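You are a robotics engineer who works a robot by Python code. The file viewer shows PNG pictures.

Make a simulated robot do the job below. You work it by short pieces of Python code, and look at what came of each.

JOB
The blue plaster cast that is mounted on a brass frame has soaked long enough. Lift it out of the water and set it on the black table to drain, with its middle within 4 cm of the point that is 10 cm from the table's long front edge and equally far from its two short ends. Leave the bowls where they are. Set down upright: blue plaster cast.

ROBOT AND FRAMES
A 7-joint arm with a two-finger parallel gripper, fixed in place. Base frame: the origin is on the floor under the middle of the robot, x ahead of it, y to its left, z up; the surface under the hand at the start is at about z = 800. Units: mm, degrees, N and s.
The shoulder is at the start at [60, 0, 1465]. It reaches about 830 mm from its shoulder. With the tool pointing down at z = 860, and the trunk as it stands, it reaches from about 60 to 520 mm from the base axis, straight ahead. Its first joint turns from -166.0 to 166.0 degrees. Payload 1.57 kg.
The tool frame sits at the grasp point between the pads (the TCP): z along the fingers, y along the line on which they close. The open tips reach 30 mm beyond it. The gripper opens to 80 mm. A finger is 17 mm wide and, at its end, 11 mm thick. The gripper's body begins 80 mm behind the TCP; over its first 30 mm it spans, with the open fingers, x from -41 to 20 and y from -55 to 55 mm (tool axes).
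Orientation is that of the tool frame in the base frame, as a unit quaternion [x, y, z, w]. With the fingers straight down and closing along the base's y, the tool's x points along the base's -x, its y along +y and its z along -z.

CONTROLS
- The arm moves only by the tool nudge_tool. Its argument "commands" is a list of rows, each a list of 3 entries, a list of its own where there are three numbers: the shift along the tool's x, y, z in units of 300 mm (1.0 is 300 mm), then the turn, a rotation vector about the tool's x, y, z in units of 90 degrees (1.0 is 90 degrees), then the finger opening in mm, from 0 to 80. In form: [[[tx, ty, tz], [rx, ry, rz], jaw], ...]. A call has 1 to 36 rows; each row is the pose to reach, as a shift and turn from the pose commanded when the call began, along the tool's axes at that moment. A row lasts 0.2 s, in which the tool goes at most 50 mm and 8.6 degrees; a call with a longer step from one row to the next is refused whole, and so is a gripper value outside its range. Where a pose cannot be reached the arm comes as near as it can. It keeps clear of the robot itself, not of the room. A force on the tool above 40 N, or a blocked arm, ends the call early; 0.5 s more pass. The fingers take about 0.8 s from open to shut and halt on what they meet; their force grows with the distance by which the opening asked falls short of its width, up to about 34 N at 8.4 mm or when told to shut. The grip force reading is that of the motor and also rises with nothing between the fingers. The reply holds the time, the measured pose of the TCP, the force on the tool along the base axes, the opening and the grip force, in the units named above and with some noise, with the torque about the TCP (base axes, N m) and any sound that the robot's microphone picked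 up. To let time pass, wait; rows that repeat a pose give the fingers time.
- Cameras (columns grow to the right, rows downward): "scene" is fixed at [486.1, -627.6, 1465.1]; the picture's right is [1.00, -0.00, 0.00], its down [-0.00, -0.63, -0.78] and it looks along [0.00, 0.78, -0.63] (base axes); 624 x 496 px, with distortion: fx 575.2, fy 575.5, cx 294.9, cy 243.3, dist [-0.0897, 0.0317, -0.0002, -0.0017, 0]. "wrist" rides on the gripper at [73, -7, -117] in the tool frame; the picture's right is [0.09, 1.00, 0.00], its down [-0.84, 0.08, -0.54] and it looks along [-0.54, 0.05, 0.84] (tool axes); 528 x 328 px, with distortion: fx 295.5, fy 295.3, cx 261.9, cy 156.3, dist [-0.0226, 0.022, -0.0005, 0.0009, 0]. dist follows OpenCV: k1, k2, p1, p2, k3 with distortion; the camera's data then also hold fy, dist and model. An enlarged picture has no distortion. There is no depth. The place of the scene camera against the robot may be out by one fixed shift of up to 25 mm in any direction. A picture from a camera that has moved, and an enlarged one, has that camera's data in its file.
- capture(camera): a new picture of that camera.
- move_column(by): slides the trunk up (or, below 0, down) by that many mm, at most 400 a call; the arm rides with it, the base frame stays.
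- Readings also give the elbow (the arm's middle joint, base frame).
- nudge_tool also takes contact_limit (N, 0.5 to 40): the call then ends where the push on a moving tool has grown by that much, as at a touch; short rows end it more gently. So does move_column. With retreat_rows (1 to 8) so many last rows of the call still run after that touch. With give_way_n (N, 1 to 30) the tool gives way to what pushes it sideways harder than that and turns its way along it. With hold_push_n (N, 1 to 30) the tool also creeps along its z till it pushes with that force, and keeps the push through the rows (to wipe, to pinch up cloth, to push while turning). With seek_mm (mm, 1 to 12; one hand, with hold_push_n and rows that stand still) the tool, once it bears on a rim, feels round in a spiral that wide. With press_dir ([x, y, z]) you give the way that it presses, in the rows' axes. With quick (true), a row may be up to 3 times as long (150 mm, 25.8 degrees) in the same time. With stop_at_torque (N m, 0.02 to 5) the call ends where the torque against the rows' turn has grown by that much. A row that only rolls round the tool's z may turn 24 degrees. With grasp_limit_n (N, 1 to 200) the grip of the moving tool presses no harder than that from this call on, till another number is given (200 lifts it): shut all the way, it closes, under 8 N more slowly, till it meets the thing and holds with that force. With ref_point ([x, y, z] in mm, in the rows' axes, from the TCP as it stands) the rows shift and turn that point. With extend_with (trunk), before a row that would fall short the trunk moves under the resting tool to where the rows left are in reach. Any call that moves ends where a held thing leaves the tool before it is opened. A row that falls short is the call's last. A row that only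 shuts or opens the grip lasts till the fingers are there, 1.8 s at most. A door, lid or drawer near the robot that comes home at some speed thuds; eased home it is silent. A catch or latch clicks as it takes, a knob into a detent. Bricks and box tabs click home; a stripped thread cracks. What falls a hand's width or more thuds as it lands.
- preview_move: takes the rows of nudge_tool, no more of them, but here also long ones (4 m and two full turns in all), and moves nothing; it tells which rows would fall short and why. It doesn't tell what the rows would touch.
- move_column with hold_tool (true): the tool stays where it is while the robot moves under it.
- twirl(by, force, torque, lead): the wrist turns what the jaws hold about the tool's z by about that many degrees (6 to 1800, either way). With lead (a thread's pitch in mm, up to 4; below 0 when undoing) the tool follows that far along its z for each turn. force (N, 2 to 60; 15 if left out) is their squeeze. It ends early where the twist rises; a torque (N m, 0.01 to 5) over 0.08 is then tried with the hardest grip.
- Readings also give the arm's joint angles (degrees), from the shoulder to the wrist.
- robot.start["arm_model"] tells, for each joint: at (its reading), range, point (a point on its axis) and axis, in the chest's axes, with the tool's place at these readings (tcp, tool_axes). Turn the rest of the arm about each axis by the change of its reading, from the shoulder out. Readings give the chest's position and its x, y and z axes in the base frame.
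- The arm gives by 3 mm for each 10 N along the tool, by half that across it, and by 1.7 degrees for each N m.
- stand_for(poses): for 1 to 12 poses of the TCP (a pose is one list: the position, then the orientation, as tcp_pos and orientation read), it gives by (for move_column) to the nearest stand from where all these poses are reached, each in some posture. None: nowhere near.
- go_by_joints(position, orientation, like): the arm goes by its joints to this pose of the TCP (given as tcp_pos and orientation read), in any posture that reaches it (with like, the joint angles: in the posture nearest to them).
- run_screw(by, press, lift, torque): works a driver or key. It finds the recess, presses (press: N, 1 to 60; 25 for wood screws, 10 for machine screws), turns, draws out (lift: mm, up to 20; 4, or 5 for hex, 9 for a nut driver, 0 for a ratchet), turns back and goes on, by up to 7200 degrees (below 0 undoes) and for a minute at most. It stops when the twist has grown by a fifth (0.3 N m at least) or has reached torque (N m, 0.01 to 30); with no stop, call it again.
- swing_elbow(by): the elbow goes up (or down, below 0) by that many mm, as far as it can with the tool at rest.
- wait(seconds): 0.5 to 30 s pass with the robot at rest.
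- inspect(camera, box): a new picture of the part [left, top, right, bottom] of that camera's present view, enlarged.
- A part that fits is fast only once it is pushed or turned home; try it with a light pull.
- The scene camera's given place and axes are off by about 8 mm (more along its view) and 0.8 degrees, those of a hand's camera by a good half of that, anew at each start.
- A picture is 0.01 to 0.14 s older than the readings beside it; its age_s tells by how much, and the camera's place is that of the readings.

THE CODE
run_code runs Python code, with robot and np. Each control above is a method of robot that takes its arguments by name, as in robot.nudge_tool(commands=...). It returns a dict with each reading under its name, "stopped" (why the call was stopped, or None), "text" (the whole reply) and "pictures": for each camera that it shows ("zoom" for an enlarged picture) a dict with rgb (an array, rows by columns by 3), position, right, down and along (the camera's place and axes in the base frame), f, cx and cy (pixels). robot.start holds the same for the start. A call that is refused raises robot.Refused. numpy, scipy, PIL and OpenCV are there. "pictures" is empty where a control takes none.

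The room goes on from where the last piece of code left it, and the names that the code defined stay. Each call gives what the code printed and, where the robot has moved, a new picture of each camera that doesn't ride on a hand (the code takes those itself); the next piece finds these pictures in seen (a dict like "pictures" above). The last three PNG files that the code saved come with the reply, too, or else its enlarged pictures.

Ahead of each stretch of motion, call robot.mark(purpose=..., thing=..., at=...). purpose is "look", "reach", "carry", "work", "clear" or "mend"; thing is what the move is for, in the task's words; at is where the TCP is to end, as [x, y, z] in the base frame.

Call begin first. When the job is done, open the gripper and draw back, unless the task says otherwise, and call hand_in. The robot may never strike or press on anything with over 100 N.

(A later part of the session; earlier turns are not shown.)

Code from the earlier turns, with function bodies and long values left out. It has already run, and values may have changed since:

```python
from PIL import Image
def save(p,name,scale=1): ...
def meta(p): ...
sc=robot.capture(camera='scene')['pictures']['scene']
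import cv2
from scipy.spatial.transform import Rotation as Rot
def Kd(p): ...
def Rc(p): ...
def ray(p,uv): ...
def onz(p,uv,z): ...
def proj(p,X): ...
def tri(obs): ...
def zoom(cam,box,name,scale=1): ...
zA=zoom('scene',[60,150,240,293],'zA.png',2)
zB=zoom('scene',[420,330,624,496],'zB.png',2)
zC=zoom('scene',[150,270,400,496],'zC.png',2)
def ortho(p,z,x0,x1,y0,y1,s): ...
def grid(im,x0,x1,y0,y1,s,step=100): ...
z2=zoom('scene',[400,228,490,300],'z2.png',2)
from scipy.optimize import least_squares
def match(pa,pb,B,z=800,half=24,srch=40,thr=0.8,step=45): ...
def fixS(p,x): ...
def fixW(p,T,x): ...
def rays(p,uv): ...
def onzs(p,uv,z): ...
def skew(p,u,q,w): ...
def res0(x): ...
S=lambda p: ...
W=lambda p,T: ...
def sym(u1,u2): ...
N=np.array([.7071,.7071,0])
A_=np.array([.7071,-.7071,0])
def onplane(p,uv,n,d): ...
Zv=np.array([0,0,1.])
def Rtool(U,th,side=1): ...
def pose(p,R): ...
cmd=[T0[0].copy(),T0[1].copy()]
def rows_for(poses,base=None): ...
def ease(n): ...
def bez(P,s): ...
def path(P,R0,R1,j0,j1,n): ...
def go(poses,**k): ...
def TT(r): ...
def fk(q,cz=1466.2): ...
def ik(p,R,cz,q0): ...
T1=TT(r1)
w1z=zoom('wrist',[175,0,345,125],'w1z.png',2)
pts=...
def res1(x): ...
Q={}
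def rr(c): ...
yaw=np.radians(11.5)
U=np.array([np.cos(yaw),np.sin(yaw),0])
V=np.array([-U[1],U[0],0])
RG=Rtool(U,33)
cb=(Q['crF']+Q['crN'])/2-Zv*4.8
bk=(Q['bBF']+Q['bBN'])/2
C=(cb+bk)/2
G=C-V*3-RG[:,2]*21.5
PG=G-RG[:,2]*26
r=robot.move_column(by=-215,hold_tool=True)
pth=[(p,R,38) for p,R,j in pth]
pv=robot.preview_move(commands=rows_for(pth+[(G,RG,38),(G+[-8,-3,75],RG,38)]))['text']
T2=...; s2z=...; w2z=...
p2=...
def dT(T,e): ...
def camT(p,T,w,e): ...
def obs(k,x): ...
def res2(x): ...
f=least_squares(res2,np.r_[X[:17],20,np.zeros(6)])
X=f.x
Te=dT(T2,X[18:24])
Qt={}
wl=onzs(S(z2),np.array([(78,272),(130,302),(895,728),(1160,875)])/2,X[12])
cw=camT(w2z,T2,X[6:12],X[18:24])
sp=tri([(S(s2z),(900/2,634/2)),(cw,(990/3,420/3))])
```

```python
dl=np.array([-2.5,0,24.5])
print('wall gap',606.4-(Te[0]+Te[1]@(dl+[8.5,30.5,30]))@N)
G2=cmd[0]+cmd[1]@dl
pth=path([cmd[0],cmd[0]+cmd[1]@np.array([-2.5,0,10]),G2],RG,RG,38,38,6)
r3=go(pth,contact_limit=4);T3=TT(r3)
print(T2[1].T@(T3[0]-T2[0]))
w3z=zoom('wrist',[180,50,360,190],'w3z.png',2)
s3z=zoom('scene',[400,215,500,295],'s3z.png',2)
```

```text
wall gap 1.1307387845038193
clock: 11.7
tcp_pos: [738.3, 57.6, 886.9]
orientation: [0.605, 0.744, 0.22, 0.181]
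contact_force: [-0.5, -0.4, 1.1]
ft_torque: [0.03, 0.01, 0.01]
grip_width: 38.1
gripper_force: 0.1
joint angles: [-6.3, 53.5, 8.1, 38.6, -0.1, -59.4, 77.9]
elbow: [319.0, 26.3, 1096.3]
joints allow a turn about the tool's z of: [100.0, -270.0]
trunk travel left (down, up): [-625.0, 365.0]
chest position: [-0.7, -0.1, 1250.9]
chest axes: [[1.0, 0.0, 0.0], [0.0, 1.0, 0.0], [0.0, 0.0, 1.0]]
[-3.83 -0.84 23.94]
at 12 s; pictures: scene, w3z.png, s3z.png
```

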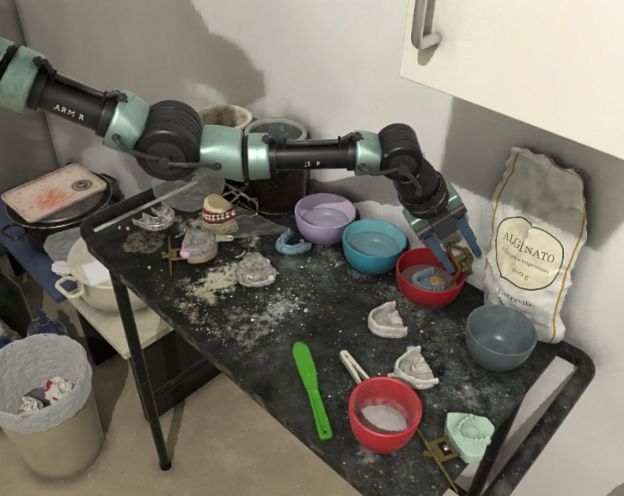

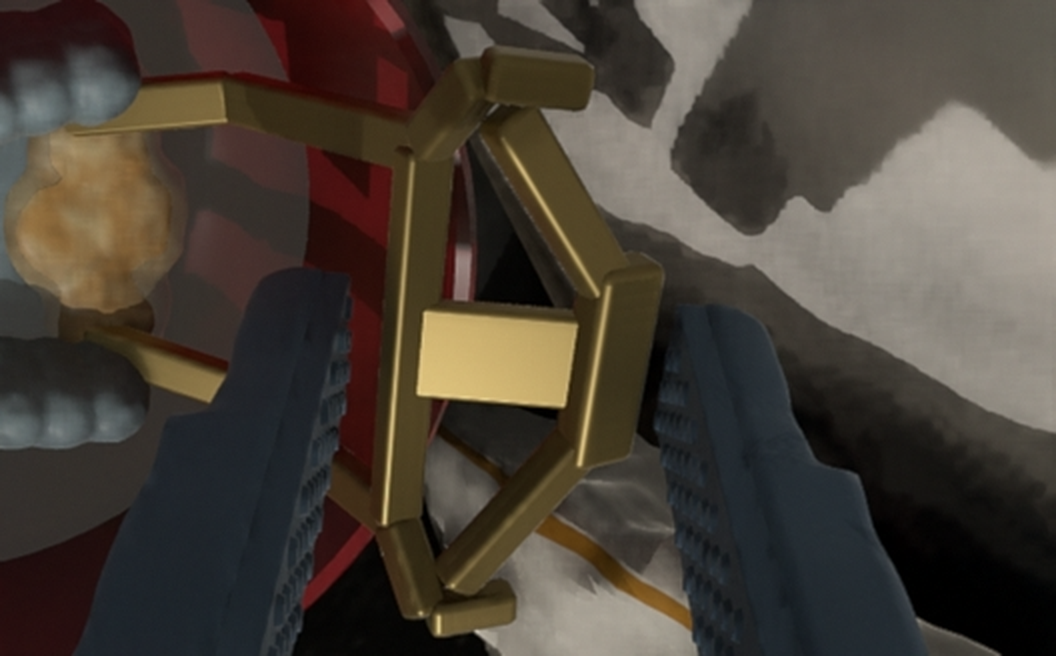

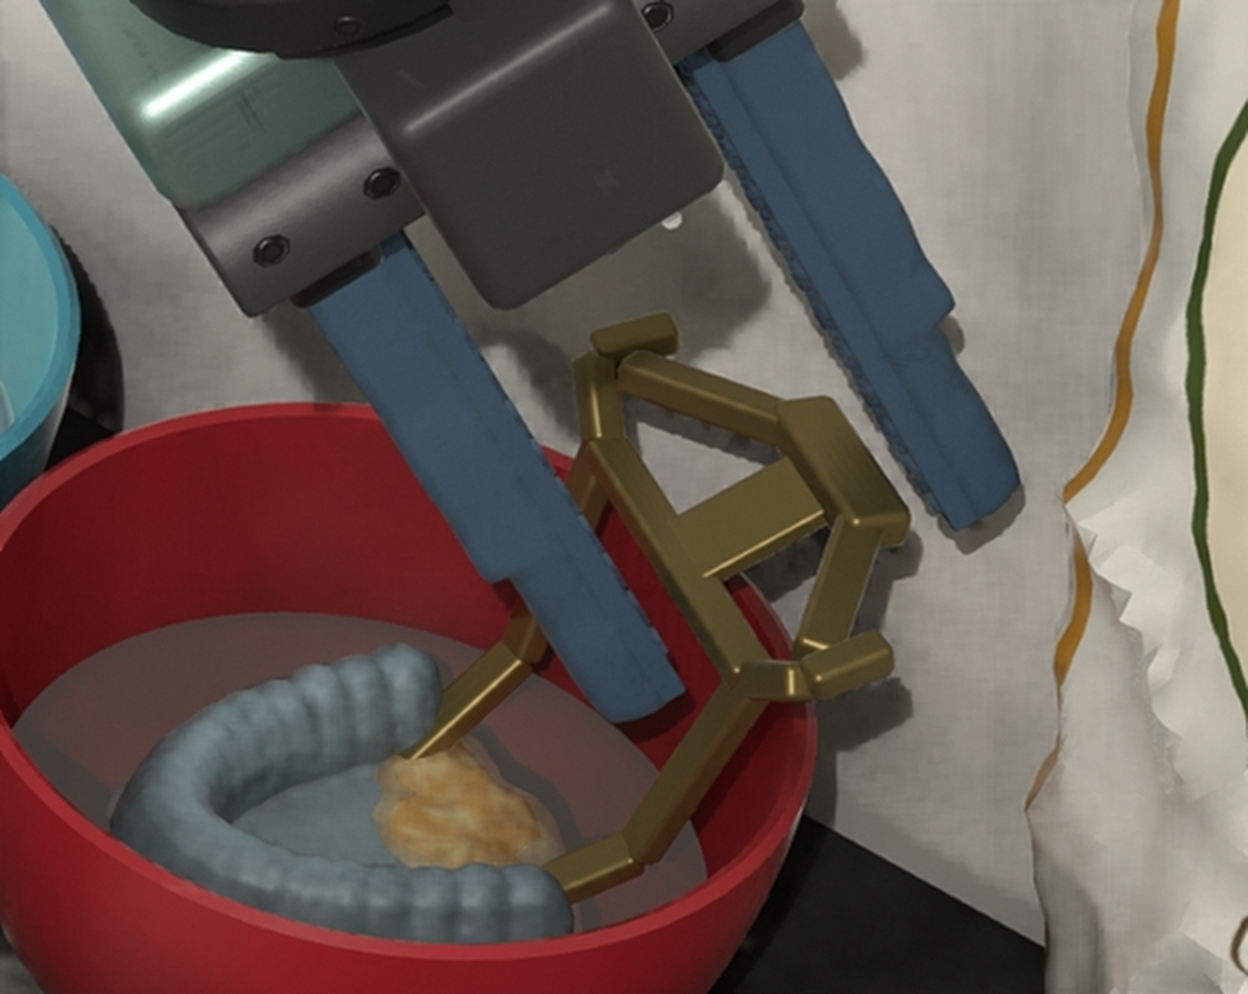

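```python
r4=go([(cmd[0],RG,0)],grasp_limit_n=22);T4=TT(r4)
w4z=zoom('wrist',[180,50,360,190],'w4z.png',2)
s4z=zoom('scene',[400,215,500,295],'s4z.png',2)
```

```text
clock: 12.3
tcp_pos: [738.5, 57.4, 887.1]
orientation: [0.604, 0.744, 0.219, 0.181]
contact_force: [0.2, -0.2, 2.0]
mean force: [0.09, 0.02, 1.05]
ft_torque: [-0.02, 0.02, 0.02]
grip_width: 31.6
gripper_force: 19.5
joint angles: [-6.3, 53.6, 8.1, 38.4, -0.1, -59.3, 77.8]
elbow: [319.0, 26.3, 1096.3]
joints allow a turn about the tool's z of: [100.0, -270.0]
trunk travel left (down, up): [-625.0, 365.0]
chest position: [-0.9, -0.1, 1251.0]
chest axes: [[1.0, 0.0, 0.0002], [0.0, 1.0, 0.0], [-0.0002, 0.0, 1.0]]
at 12 s; pictures: scene, w4z.png, s4z.png
```

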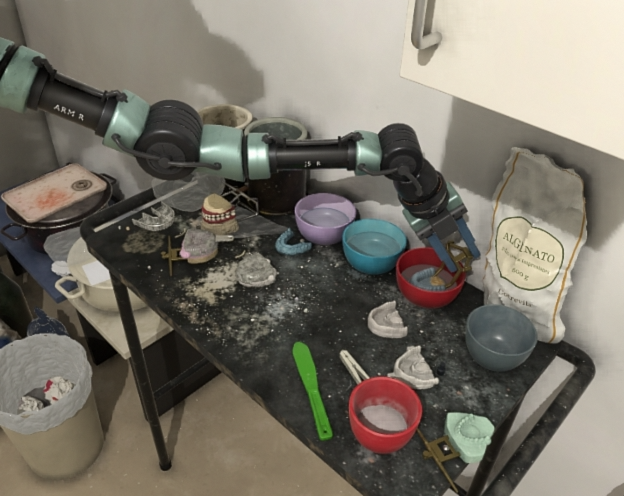

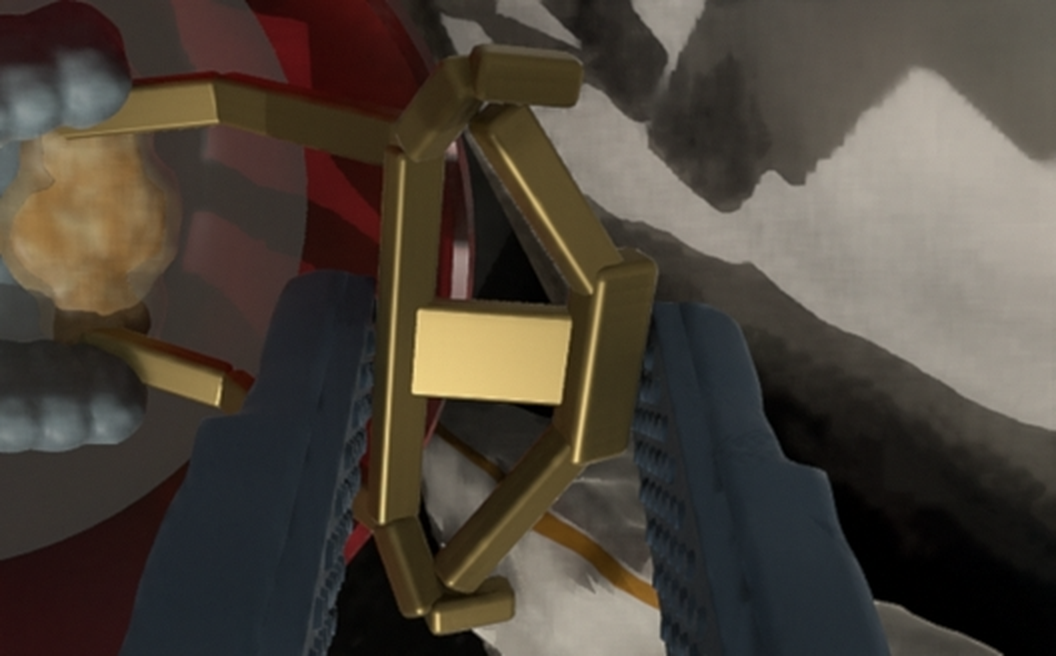

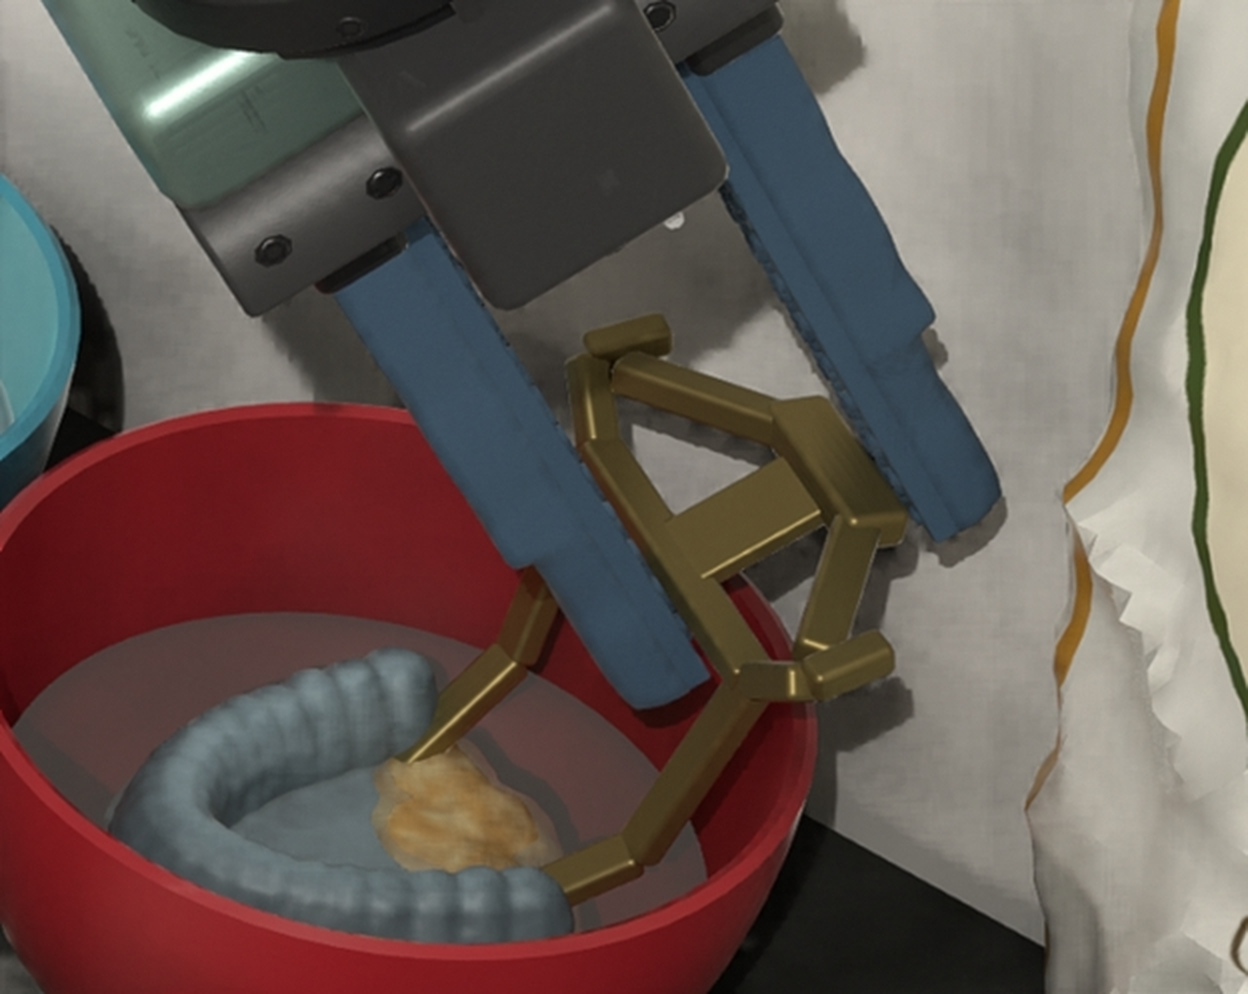

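```python
L1=cmd[0]+Zv*72-U*8
robot.mark(purpose='carry',thing='blue plaster cast',at=[float(a) for a in L1.round()])
r5=go(path([cmd[0],cmd[0]+Zv*45-U*2,L1],RG,RG,0,0,10));T5=TT(r5)
w5=robot.capture(camera='wrist')['pictures']['wrist'];save(w5,'w5.png',2)
w5z=zoom('wrist',[180,50,360,190],'w5z.png',2)
s5z=zoom('scene',[395,190,505,278],'s5z.png',2)
```

```text
clock: 14.6
tcp_pos: [731.2, 56.4, 959.2]
orientation: [0.604, 0.744, 0.219, 0.181]
contact_force: [0.0, 0.9, -1.2]
ft_torque: [0.03, -0.06, -0.02]
grip_width: 31.9
gripper_force: 19.3
joint angles: [-7.2, 52.3, 8.2, 54.5, -0.5, -73.9, 78.5]
elbow: [317.9, 27.2, 1089.6]
joints allow a turn about the tool's z of: [110.0, -280.0]
trunk travel left (down, up): [-625.0, 365.0]
chest position: [-0.6, -0.1, 1250.9]
chest axes: [[1.0, 0.0, -0.0001], [0.0, 1.0, 0.0], [0.0001, 0.0, 1.0]]
at 15 s; pictures: scene, w5.png, w5z.png, s5z.png
```

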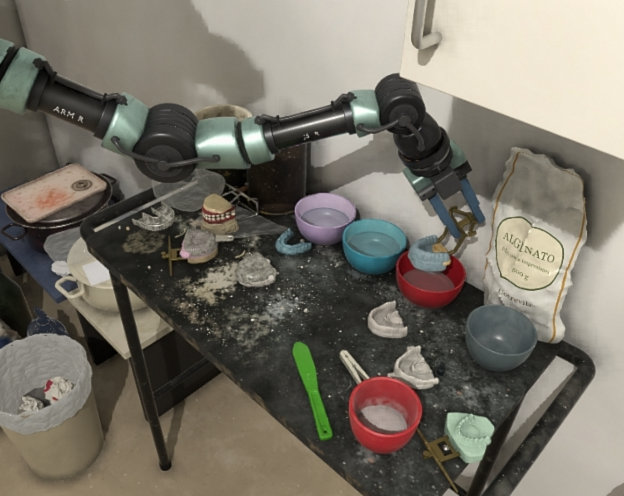

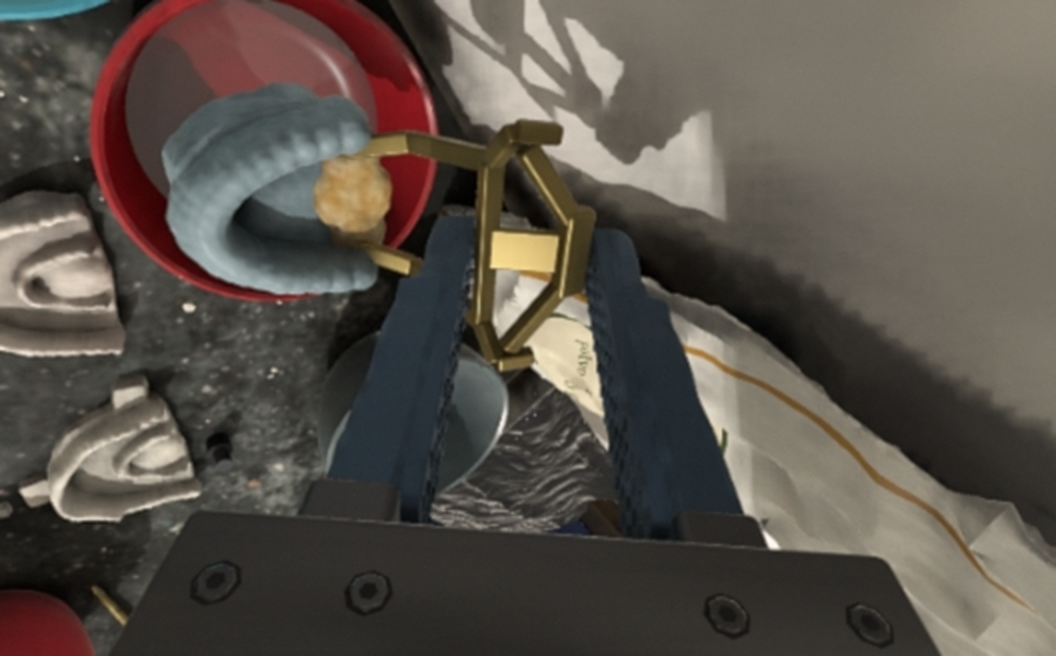

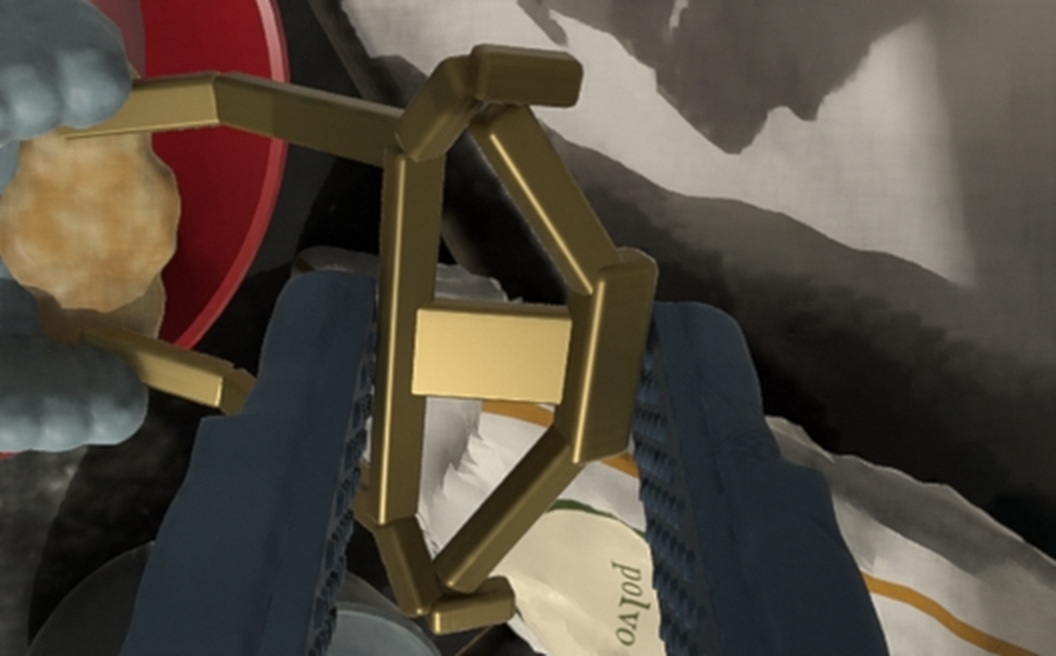

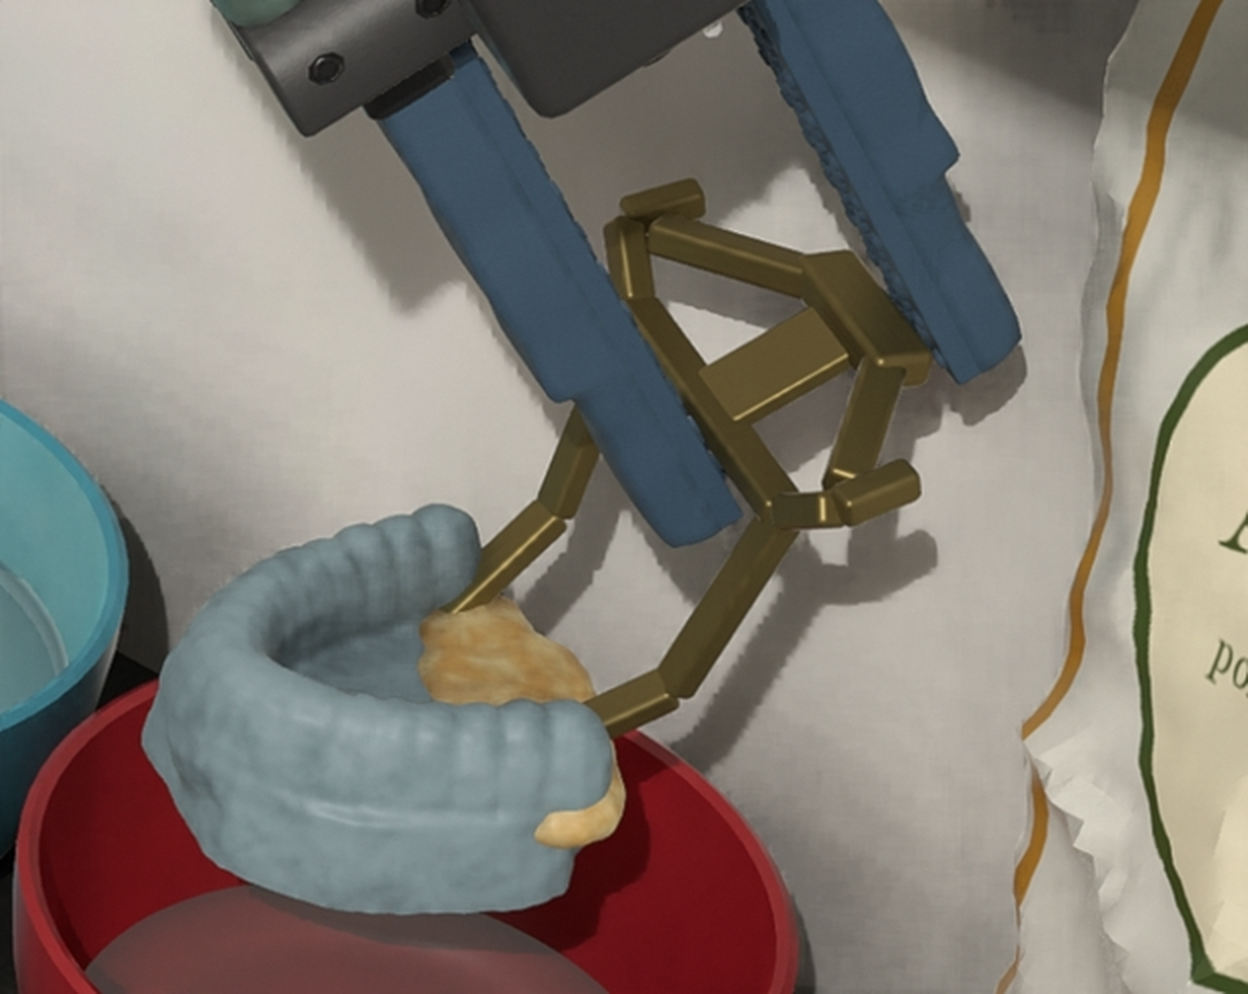

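```python
Z=X[12]
front=np.array([onz(S(zC),np.array(u)/2,Z) for u in [(0,58),(300,318),(600,583),(830,785),(1060,990)]]+[onz(S(zA),np.array(u)/2,Z) for u in [(200,660),(400,835),(570,985)]])
left=np.array([onz(S(zA),np.array(u)/2,Z) for u in [(250,570),(420,492),(700,358),(958,237)]])
right=np.array([onz(S(zB),np.array(u)/2,Z) for u in [(828,118),(700,278),(615,385),(470,560),(225,860),(115,990)]])
print(front@N,left@A_,right@A_)
TG=N*((front@N).mean()+100)+A_*((left@A_).mean()+(right@A_).mean())/2+Zv*Z
print('target',TG)
for k,a,b in[('molF',(445,515),(352,133)),('molN',(570,712),(352,275)),('wax',(500,650),(352,195)),('front teeth',(225,630),(207,222))]:
    e,err=tri([(S(s5z),np.array(a)/2),(W(w5,T5),np.array(b)/2)]);d=e-T5[0];print(k,e,round(err[0],1),'uvz',d@U,d@V,d[2])
for zb in(872,876,880):
    print(zb,[(round((onz(S(s5z),np.array(u)/2,zb)-T5[0])@U),round((onz(S(s5z),np.array(u)/2,zb)-T5[0])@V)) for u in[(205,852),(300,900),(430,912),(565,895)]],
     [(round((onz(W(w5,T5),np.array(u)/2,zb)-T5[0])@U),round((onz(W(w5,T5),np.array(u)/2,zb)-T5[0])@V)) for u in[(164,150),(210,103),(280,84),(315,95)]])
zt=zoom('scene',[205,275,305,355],'zt.png',1)
im=cv2.resize(np.asarray(zt['rgb']).astype(np.uint8),None,fx=2,fy=2,interpolation=cv2.INTER_CUBIC)
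ang=np.linspace(0,2*np.pi,60);circ=TG+40*np.c_[np.cos(ang),np.sin(ang),0*ang]
cv2.polylines(im,[(proj(S(zt),circ)*2).astype(np.int32)],True,(255,255,0),1)
cv2.drawMarker(im,tuple(int(a) for a in proj(S(zt),TG)[0]*2),(255,0,0))
Image.fromarray(im).save('zt.png')
```

```text
[195.48 197.52 197.9  198.42 198.22 194.96 195.63 195.91] [-73.74 -72.98 -74.03 -73.97] [675.53 676.43 677.09 677.1  677.65 677.31]
target [423.09  -3.42 800.99]
molF [703.67  79.66 901.66] 0.6 uvz -22.344954299365188 28.281468896379767 -57.53677403821939
molN [711.58  36.04 900.93] 1.9 uvz -23.289404497733123 -16.03562532813385 -58.272488326307666
wax [709.19  59.36 893.47] 0.4 uvz -20.978087981618906 7.292247936108603 -65.72865001429443
front teeth [668.67  52.69 902.16] 0.2 uvz -62.0140417469051 8.826089336812336 -57.03680218599459
872 [(-65, -3), (-56, -15), (-39, -21), (-19, -21)] [(-66, 18), (-53, 30), (-34, 35), (-24, 31)]
876 [(-67, -8), (-58, -20), (-41, -25), (-21, -25)] [(-67, 19), (-53, 31), (-35, 36), (-25, 32)]
880 [(-70, -12), (-60, -24), (-44, -29), (-24, -30)] [(-67, 21), (-54, 32), (-35, 37), (-26, 33)]
at 15 s; pictures: zt.png
```

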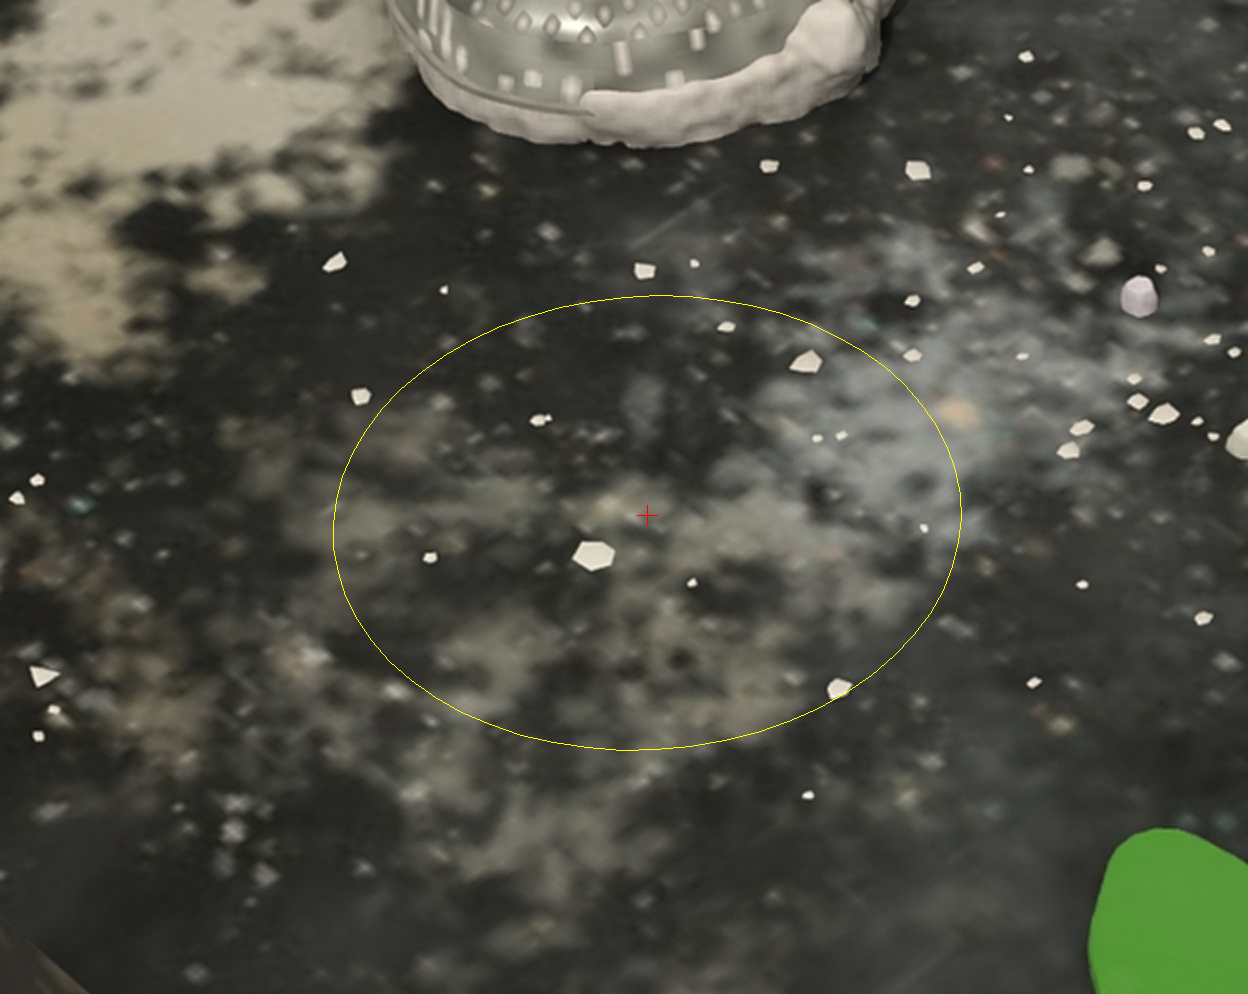

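```python
off=T5[0]-cmd[0];print(off)
PL=np.r_[TG[:2],885]+U*32-V*5.5
PA=PL-off+Zv*10
pth=path([cmd[0],[560,19,cmd[0][2]+3],PA+Zv*60,PA],RG,RG,0,0,18)
pv=robot.preview_move(commands=rows_for(pth+[(PA-Zv*18,RG,0)]))['text'];print(pv)
if 'every row' in pv:
    robot.mark(purpose='carry',thing='blue plaster cast',at=[float(a) for a in PL.round()])
    r6=go(pth);T6=TT(r6)
    w6=robot.capture(camera='wrist')['pictures']['wrist'];save(w6,'w6.png',2)
    s6z=zoom('scene',[205,255,315,343],'s6z.png',2)
```

```text
[ 0.22  1.17 -1.65]
every row is in reach
clock: 18.8
tcp_pos: [454.6, -3.5, 894.3]
orientation: [0.605, 0.744, 0.219, 0.179]
contact_force: [-0.5, 0.4, -1.0]
ft_torque: [0.0, -0.06, 0.03]
grip_width: 31.9
gripper_force: 18.8
joint angles: [-7.8, -4.6, 12.8, 126.6, 9.7, -90.2, 76.5]
elbow: [68.4, -8.4, 948.2]
joints allow a turn about the tool's z of: [90.0, -250.0]
trunk travel left (down, up): [-625.0, 365.0]
chest position: [-0.6, -0.1, 1250.9]
chest axes: [[1.0, 0.0, -0.0001], [0.0, 1.0, 0.0], [0.0001, 0.0, 1.0]]
at 19 s; pictures: scene, w6.png, s6z.png
```

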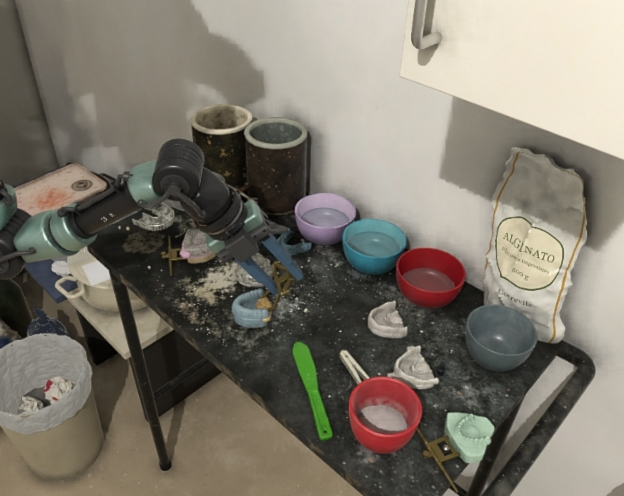

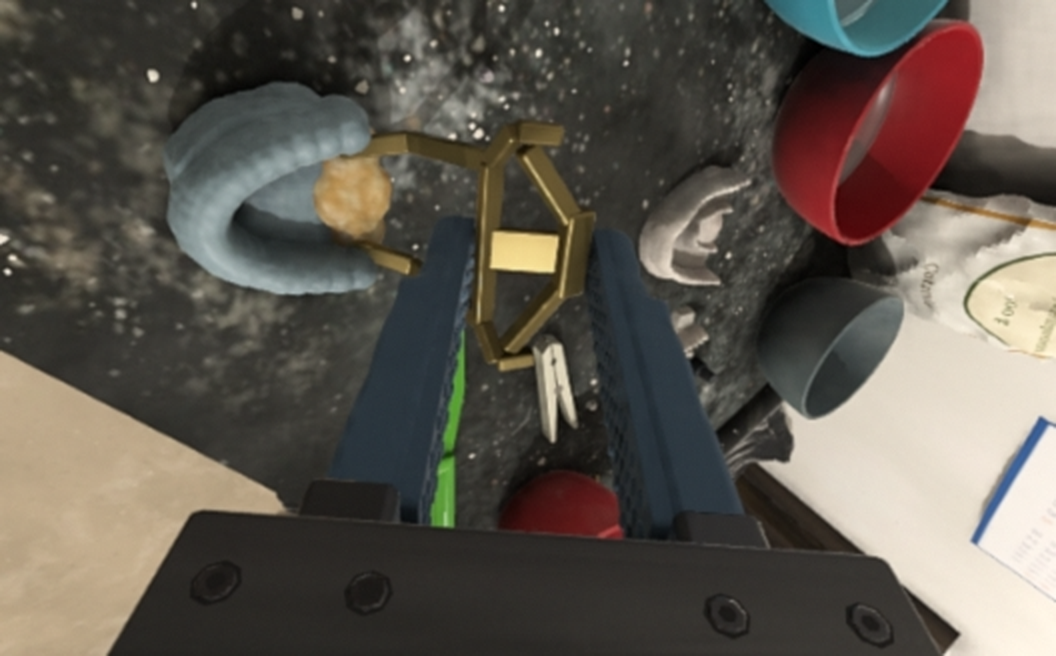

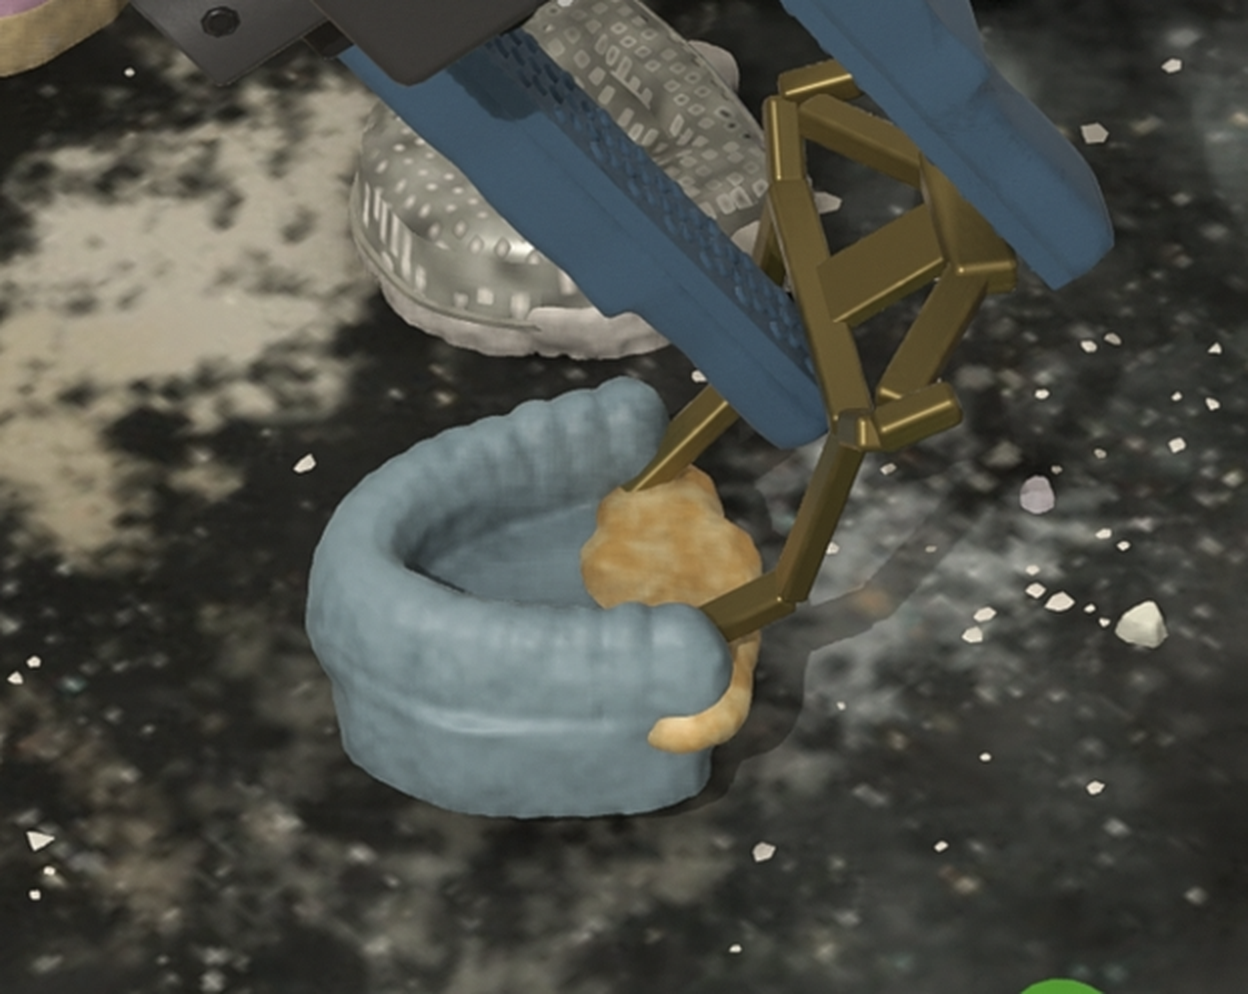

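```python
print('front edge by wrist',onzs(W(w6,T6),np.array([(2,353),(140,422),(270,487)])/2,Z)@N)
pth=[(cmd[0]-Zv*d,RG,0) for d in [2,4,5.5,7,8,9,10,11,12,13,14,15,16]]
r7=go(pth,contact_limit=2.5);T7=TT(r7)
w7=robot.capture(camera='wrist')['pictures']['wrist'];save(w7,'w7.png',2)
s7z=zoom('scene',[205,255,315,343],'s7z.png',2)
```

```text
front edge by wrist [197.58 198.26 199.51]
clock: 21.4
tcp_pos: [455.2, -1.5, 884.4]
orientation: [0.605, 0.744, 0.219, 0.179]
contact_force: [0.4, 0.2, 0.7]
ft_torque: [-0.02, -0.02, 0.0]
grip_width: 31.9
gripper_force: 19.1
joint angles: [-7.8, -5.4, 12.6, 125.2, 9.7, -88.0, 76.4]
elbow: [62.0, -5.1, 951.4]
joints allow a turn about the tool's z of: [90.0, -250.0]
trunk travel left (down, up): [-626.0, 364.0]
chest position: [-0.8, -0.1, 1250.9]
chest axes: [[1.0, 0.0, 0.0001], [0.0, 1.0, 0.0], [-0.0001, 0.0, 1.0]]
stopped in row 11: the force on the tool changed by as much as was asked; the commanded pose now lies on the row's line, as far along as the tool got
at 21 s; pictures: scene, w7.png, s7z.png
```

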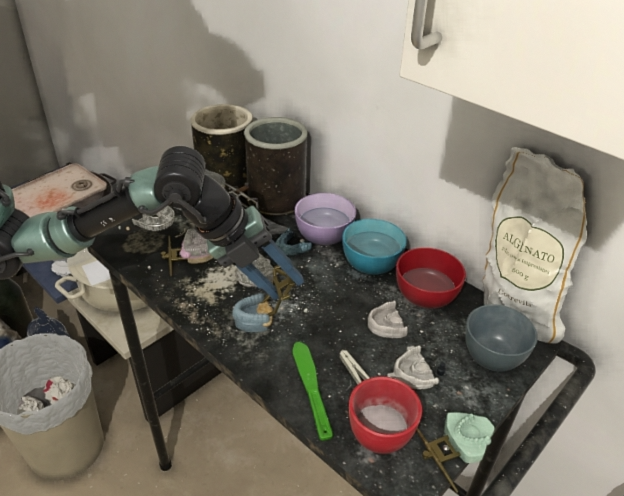

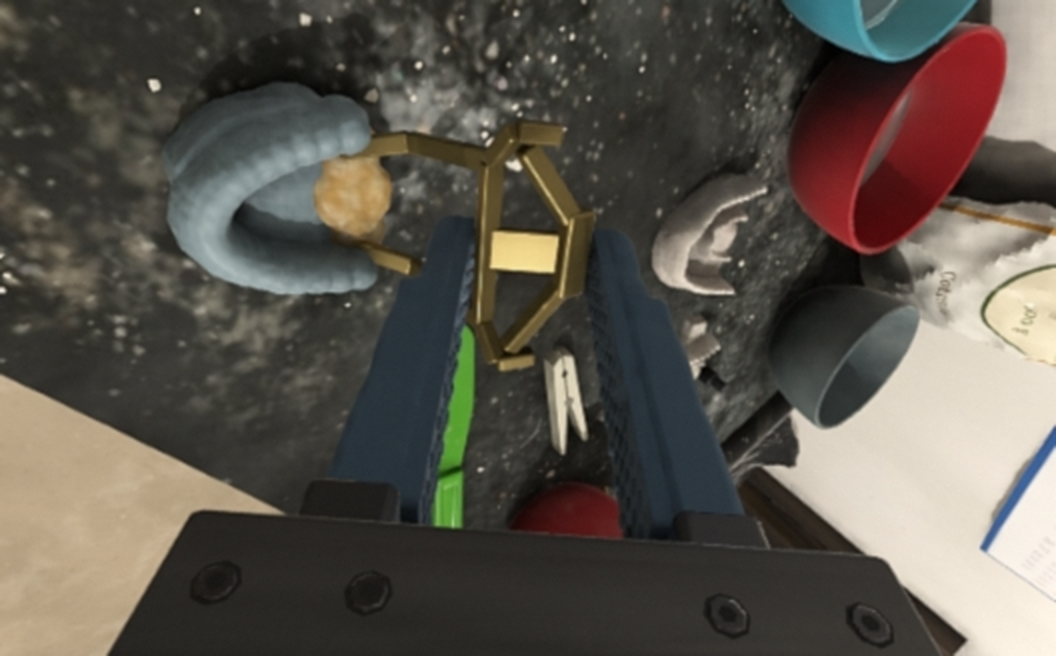

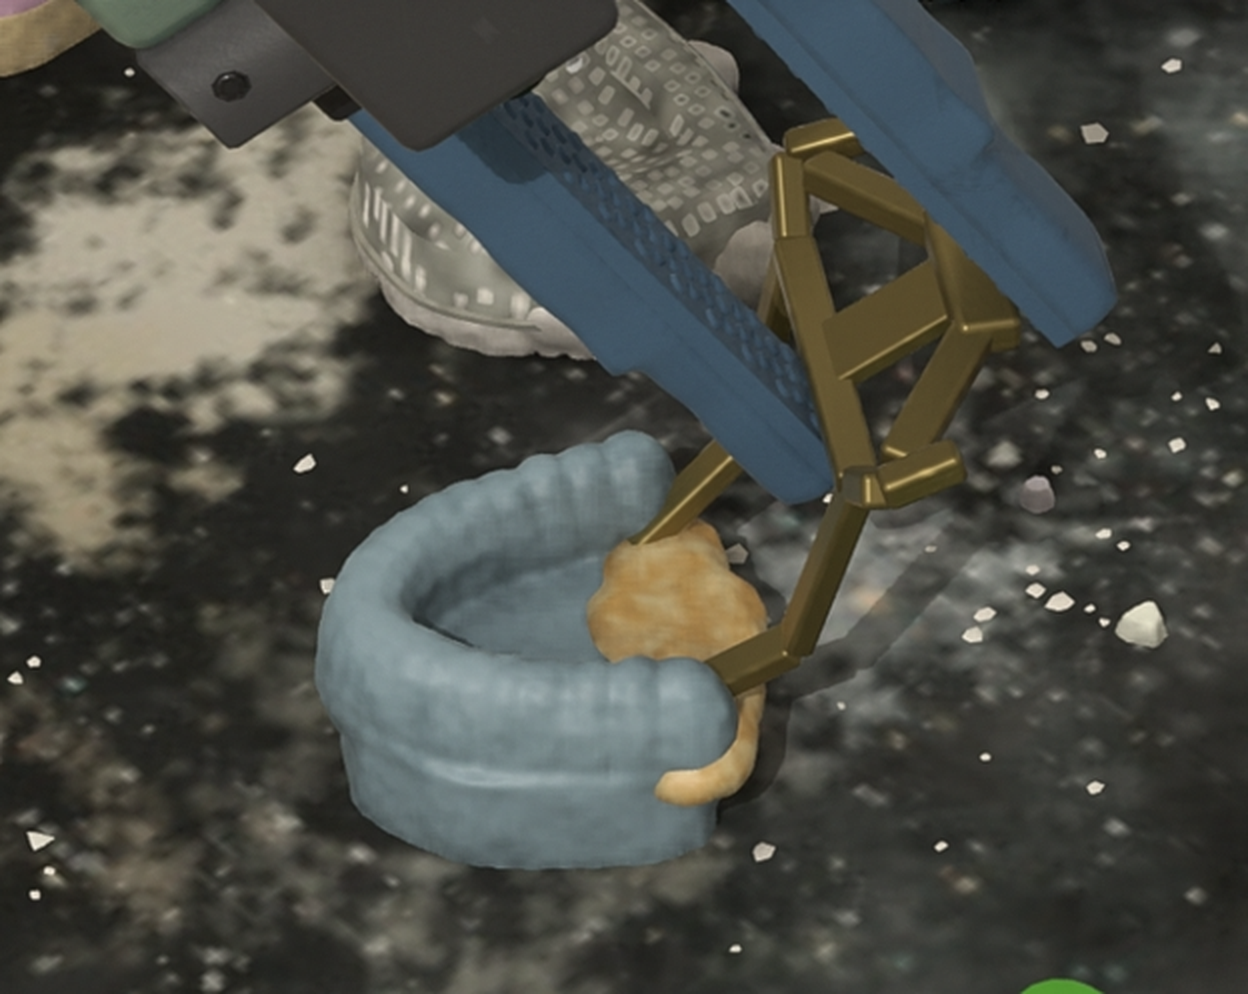

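```python
E=cmd[0]-cmd[1][:,2]*30+Zv*70
robot.mark(purpose='clear',thing='blue plaster cast',at=[float(a) for a in E.round()])
r8=go([(cmd[0],cmd[1],44)]);T8=TT(r8)
w8=robot.capture(camera='wrist')['pictures']['wrist'];save(w8,'w8.png',2)
s8z=zoom('scene',[205,255,315,343],'s8z.png',2)
pth=path([cmd[0],cmd[0]-cmd[1][:,2]*30,E],cmd[1],cmd[1],44,44,9)
pth=[(p,R,j) for (p,R,_),j in zip(pth,[48,52,58,66,74,80,80,80,80])]
print(robot.preview_move(commands=rows_for(pth))['text'])
```

```text
clock: 21.9
tcp_pos: [455.2, -1.5, 884.3]
orientation: [0.605, 0.744, 0.219, 0.179]
contact_force: [0.0, -0.1, 0.3]
mean force: [0.03, -0.46, -0.2]
ft_torque: [0.01, 0.05, 0.0]
grip_width: 44.3
gripper_force: 0.0
joint angles: [-7.8, -5.4, 12.6, 125.2, 9.7, -88.0, 76.4]
elbow: [62.0, -5.1, 951.4]
joints allow a turn about the tool's z of: [90.0, -250.0]
trunk travel left (down, up): [-626.0, 364.0]
chest position: [-0.7, -0.1, 1250.9]
chest axes: [[1.0, 0.0, 0.0], [0.0, 1.0, 0.0], [0.0, 0.0, 1.0]]
every row is in reach
at 22 s; pictures: scene, w8.png, s8z.png
```

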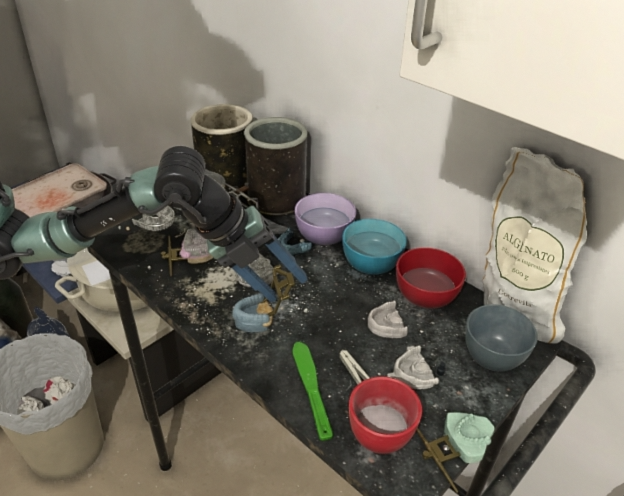

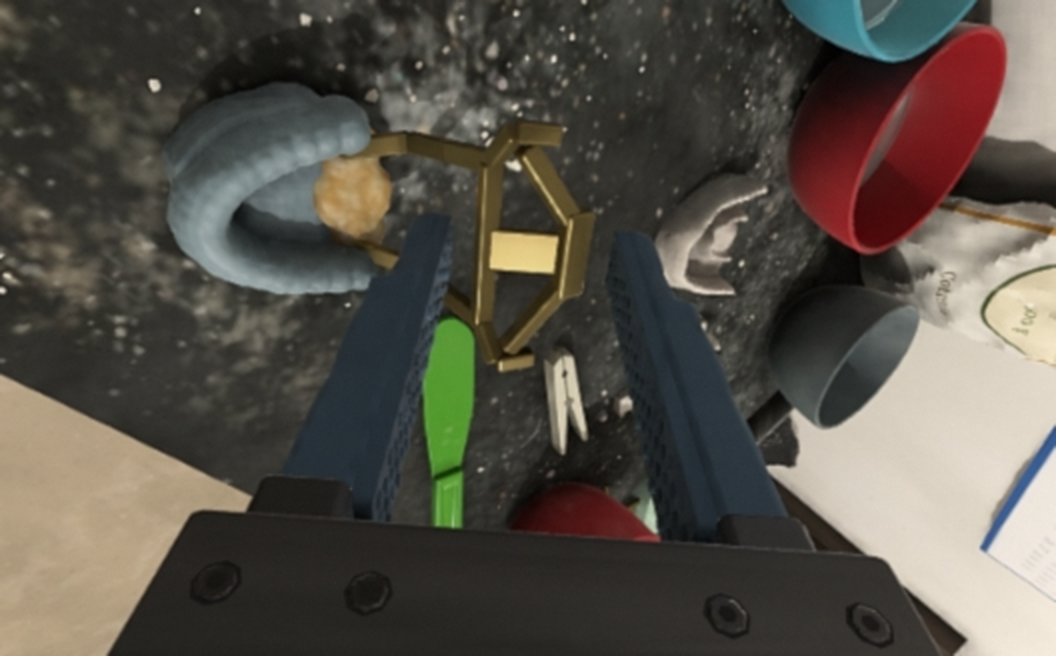

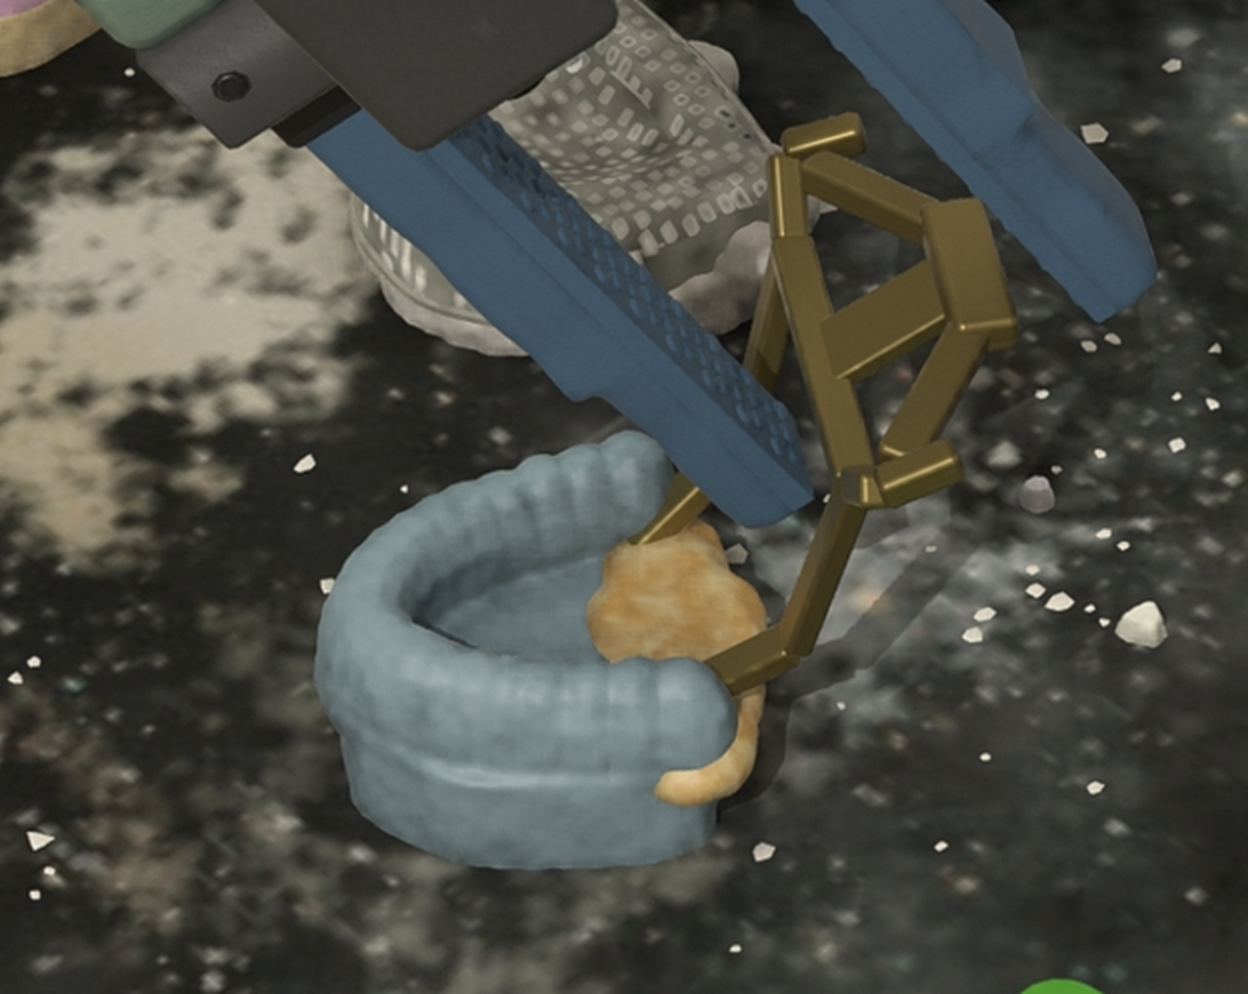

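```python
r9=go(pth);T9=TT(r9)
w9=robot.capture(camera='wrist')['pictures']['wrist'];save(w9,'w9.png',2)
s9z=robot.inspect(camera='scene',box=[205,265,315,353])['pictures']['zoom']
im=cv2.resize(np.asarray(s9z['rgb']).astype(np.uint8),None,fx=2,fy=2,interpolation=cv2.INTER_CUBIC)
cv2.polylines(im,[(proj(S(s9z),circ)*2).astype(np.int32)],True,(255,255,0),1)
Image.fromarray(im).save('s9z.png')
s9=robot.capture(camera='scene')['pictures']['scene']
Image.fromarray(np.hstack([sc['rgb'],s9['rgb']]).astype(np.uint8)).resize((1872,744),Image.LANCZOS).save('cmp.png')
F={k:tri([(S(s8z),np.array(a)/2),(W(w8,T8),np.array(b)/2)])[0] for k,a,b in[('molF',(635,447),(352,133)),('molN',(690,675),(352,275)),('front',(362,600),(207,222)),('back',(998,260),(588,253))]}
cm=((F['molF']+F['molN'])/2+F['front'])/2;wm=(F['front']-U*8+F['back'])/2
print(F,'cast middle off',np.linalg.norm((cm-TG)[:2]),'whole middle off',np.linalg.norm((wm-TG)[:2]))
```

```text
clock: 24.1
tcp_pos: [439.5, -6.7, 979.1]
orientation: [0.605, 0.744, 0.219, 0.181]
contact_force: [0.5, 0.2, 0.1]
ft_torque: [0.01, -0.03, 0.03]
grip_width: 80.1
gripper_force: 0.0
joint angles: [-6.5, 3.9, 13.5, 137.5, 9.7, -109.4, 76.8]
elbow: [109.0, -0.1, 953.9]
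joints allow a turn about the tool's z of: [90.0, -250.0]
trunk travel left (down, up): [-626.0, 364.0]
chest position: [-0.7, -0.1, 1250.9]
chest axes: [[1.0, 0.0, 0.0], [0.0, 1.0, 0.0], [0.0, 0.0, 1.0]]
{'molF': array([428.73,  19.35, 826.78]), 'molN': array([436.94, -24.39, 825.54]), 'front': array([393.61,  -9.16, 825.06]), 'back': array([480.12,   6.86, 874.76])} cast middle off 10.158785936048634 whole middle off 9.965202816957586
at 24 s; pictures: scene, w9.png, s9z.png, cmp.png
```

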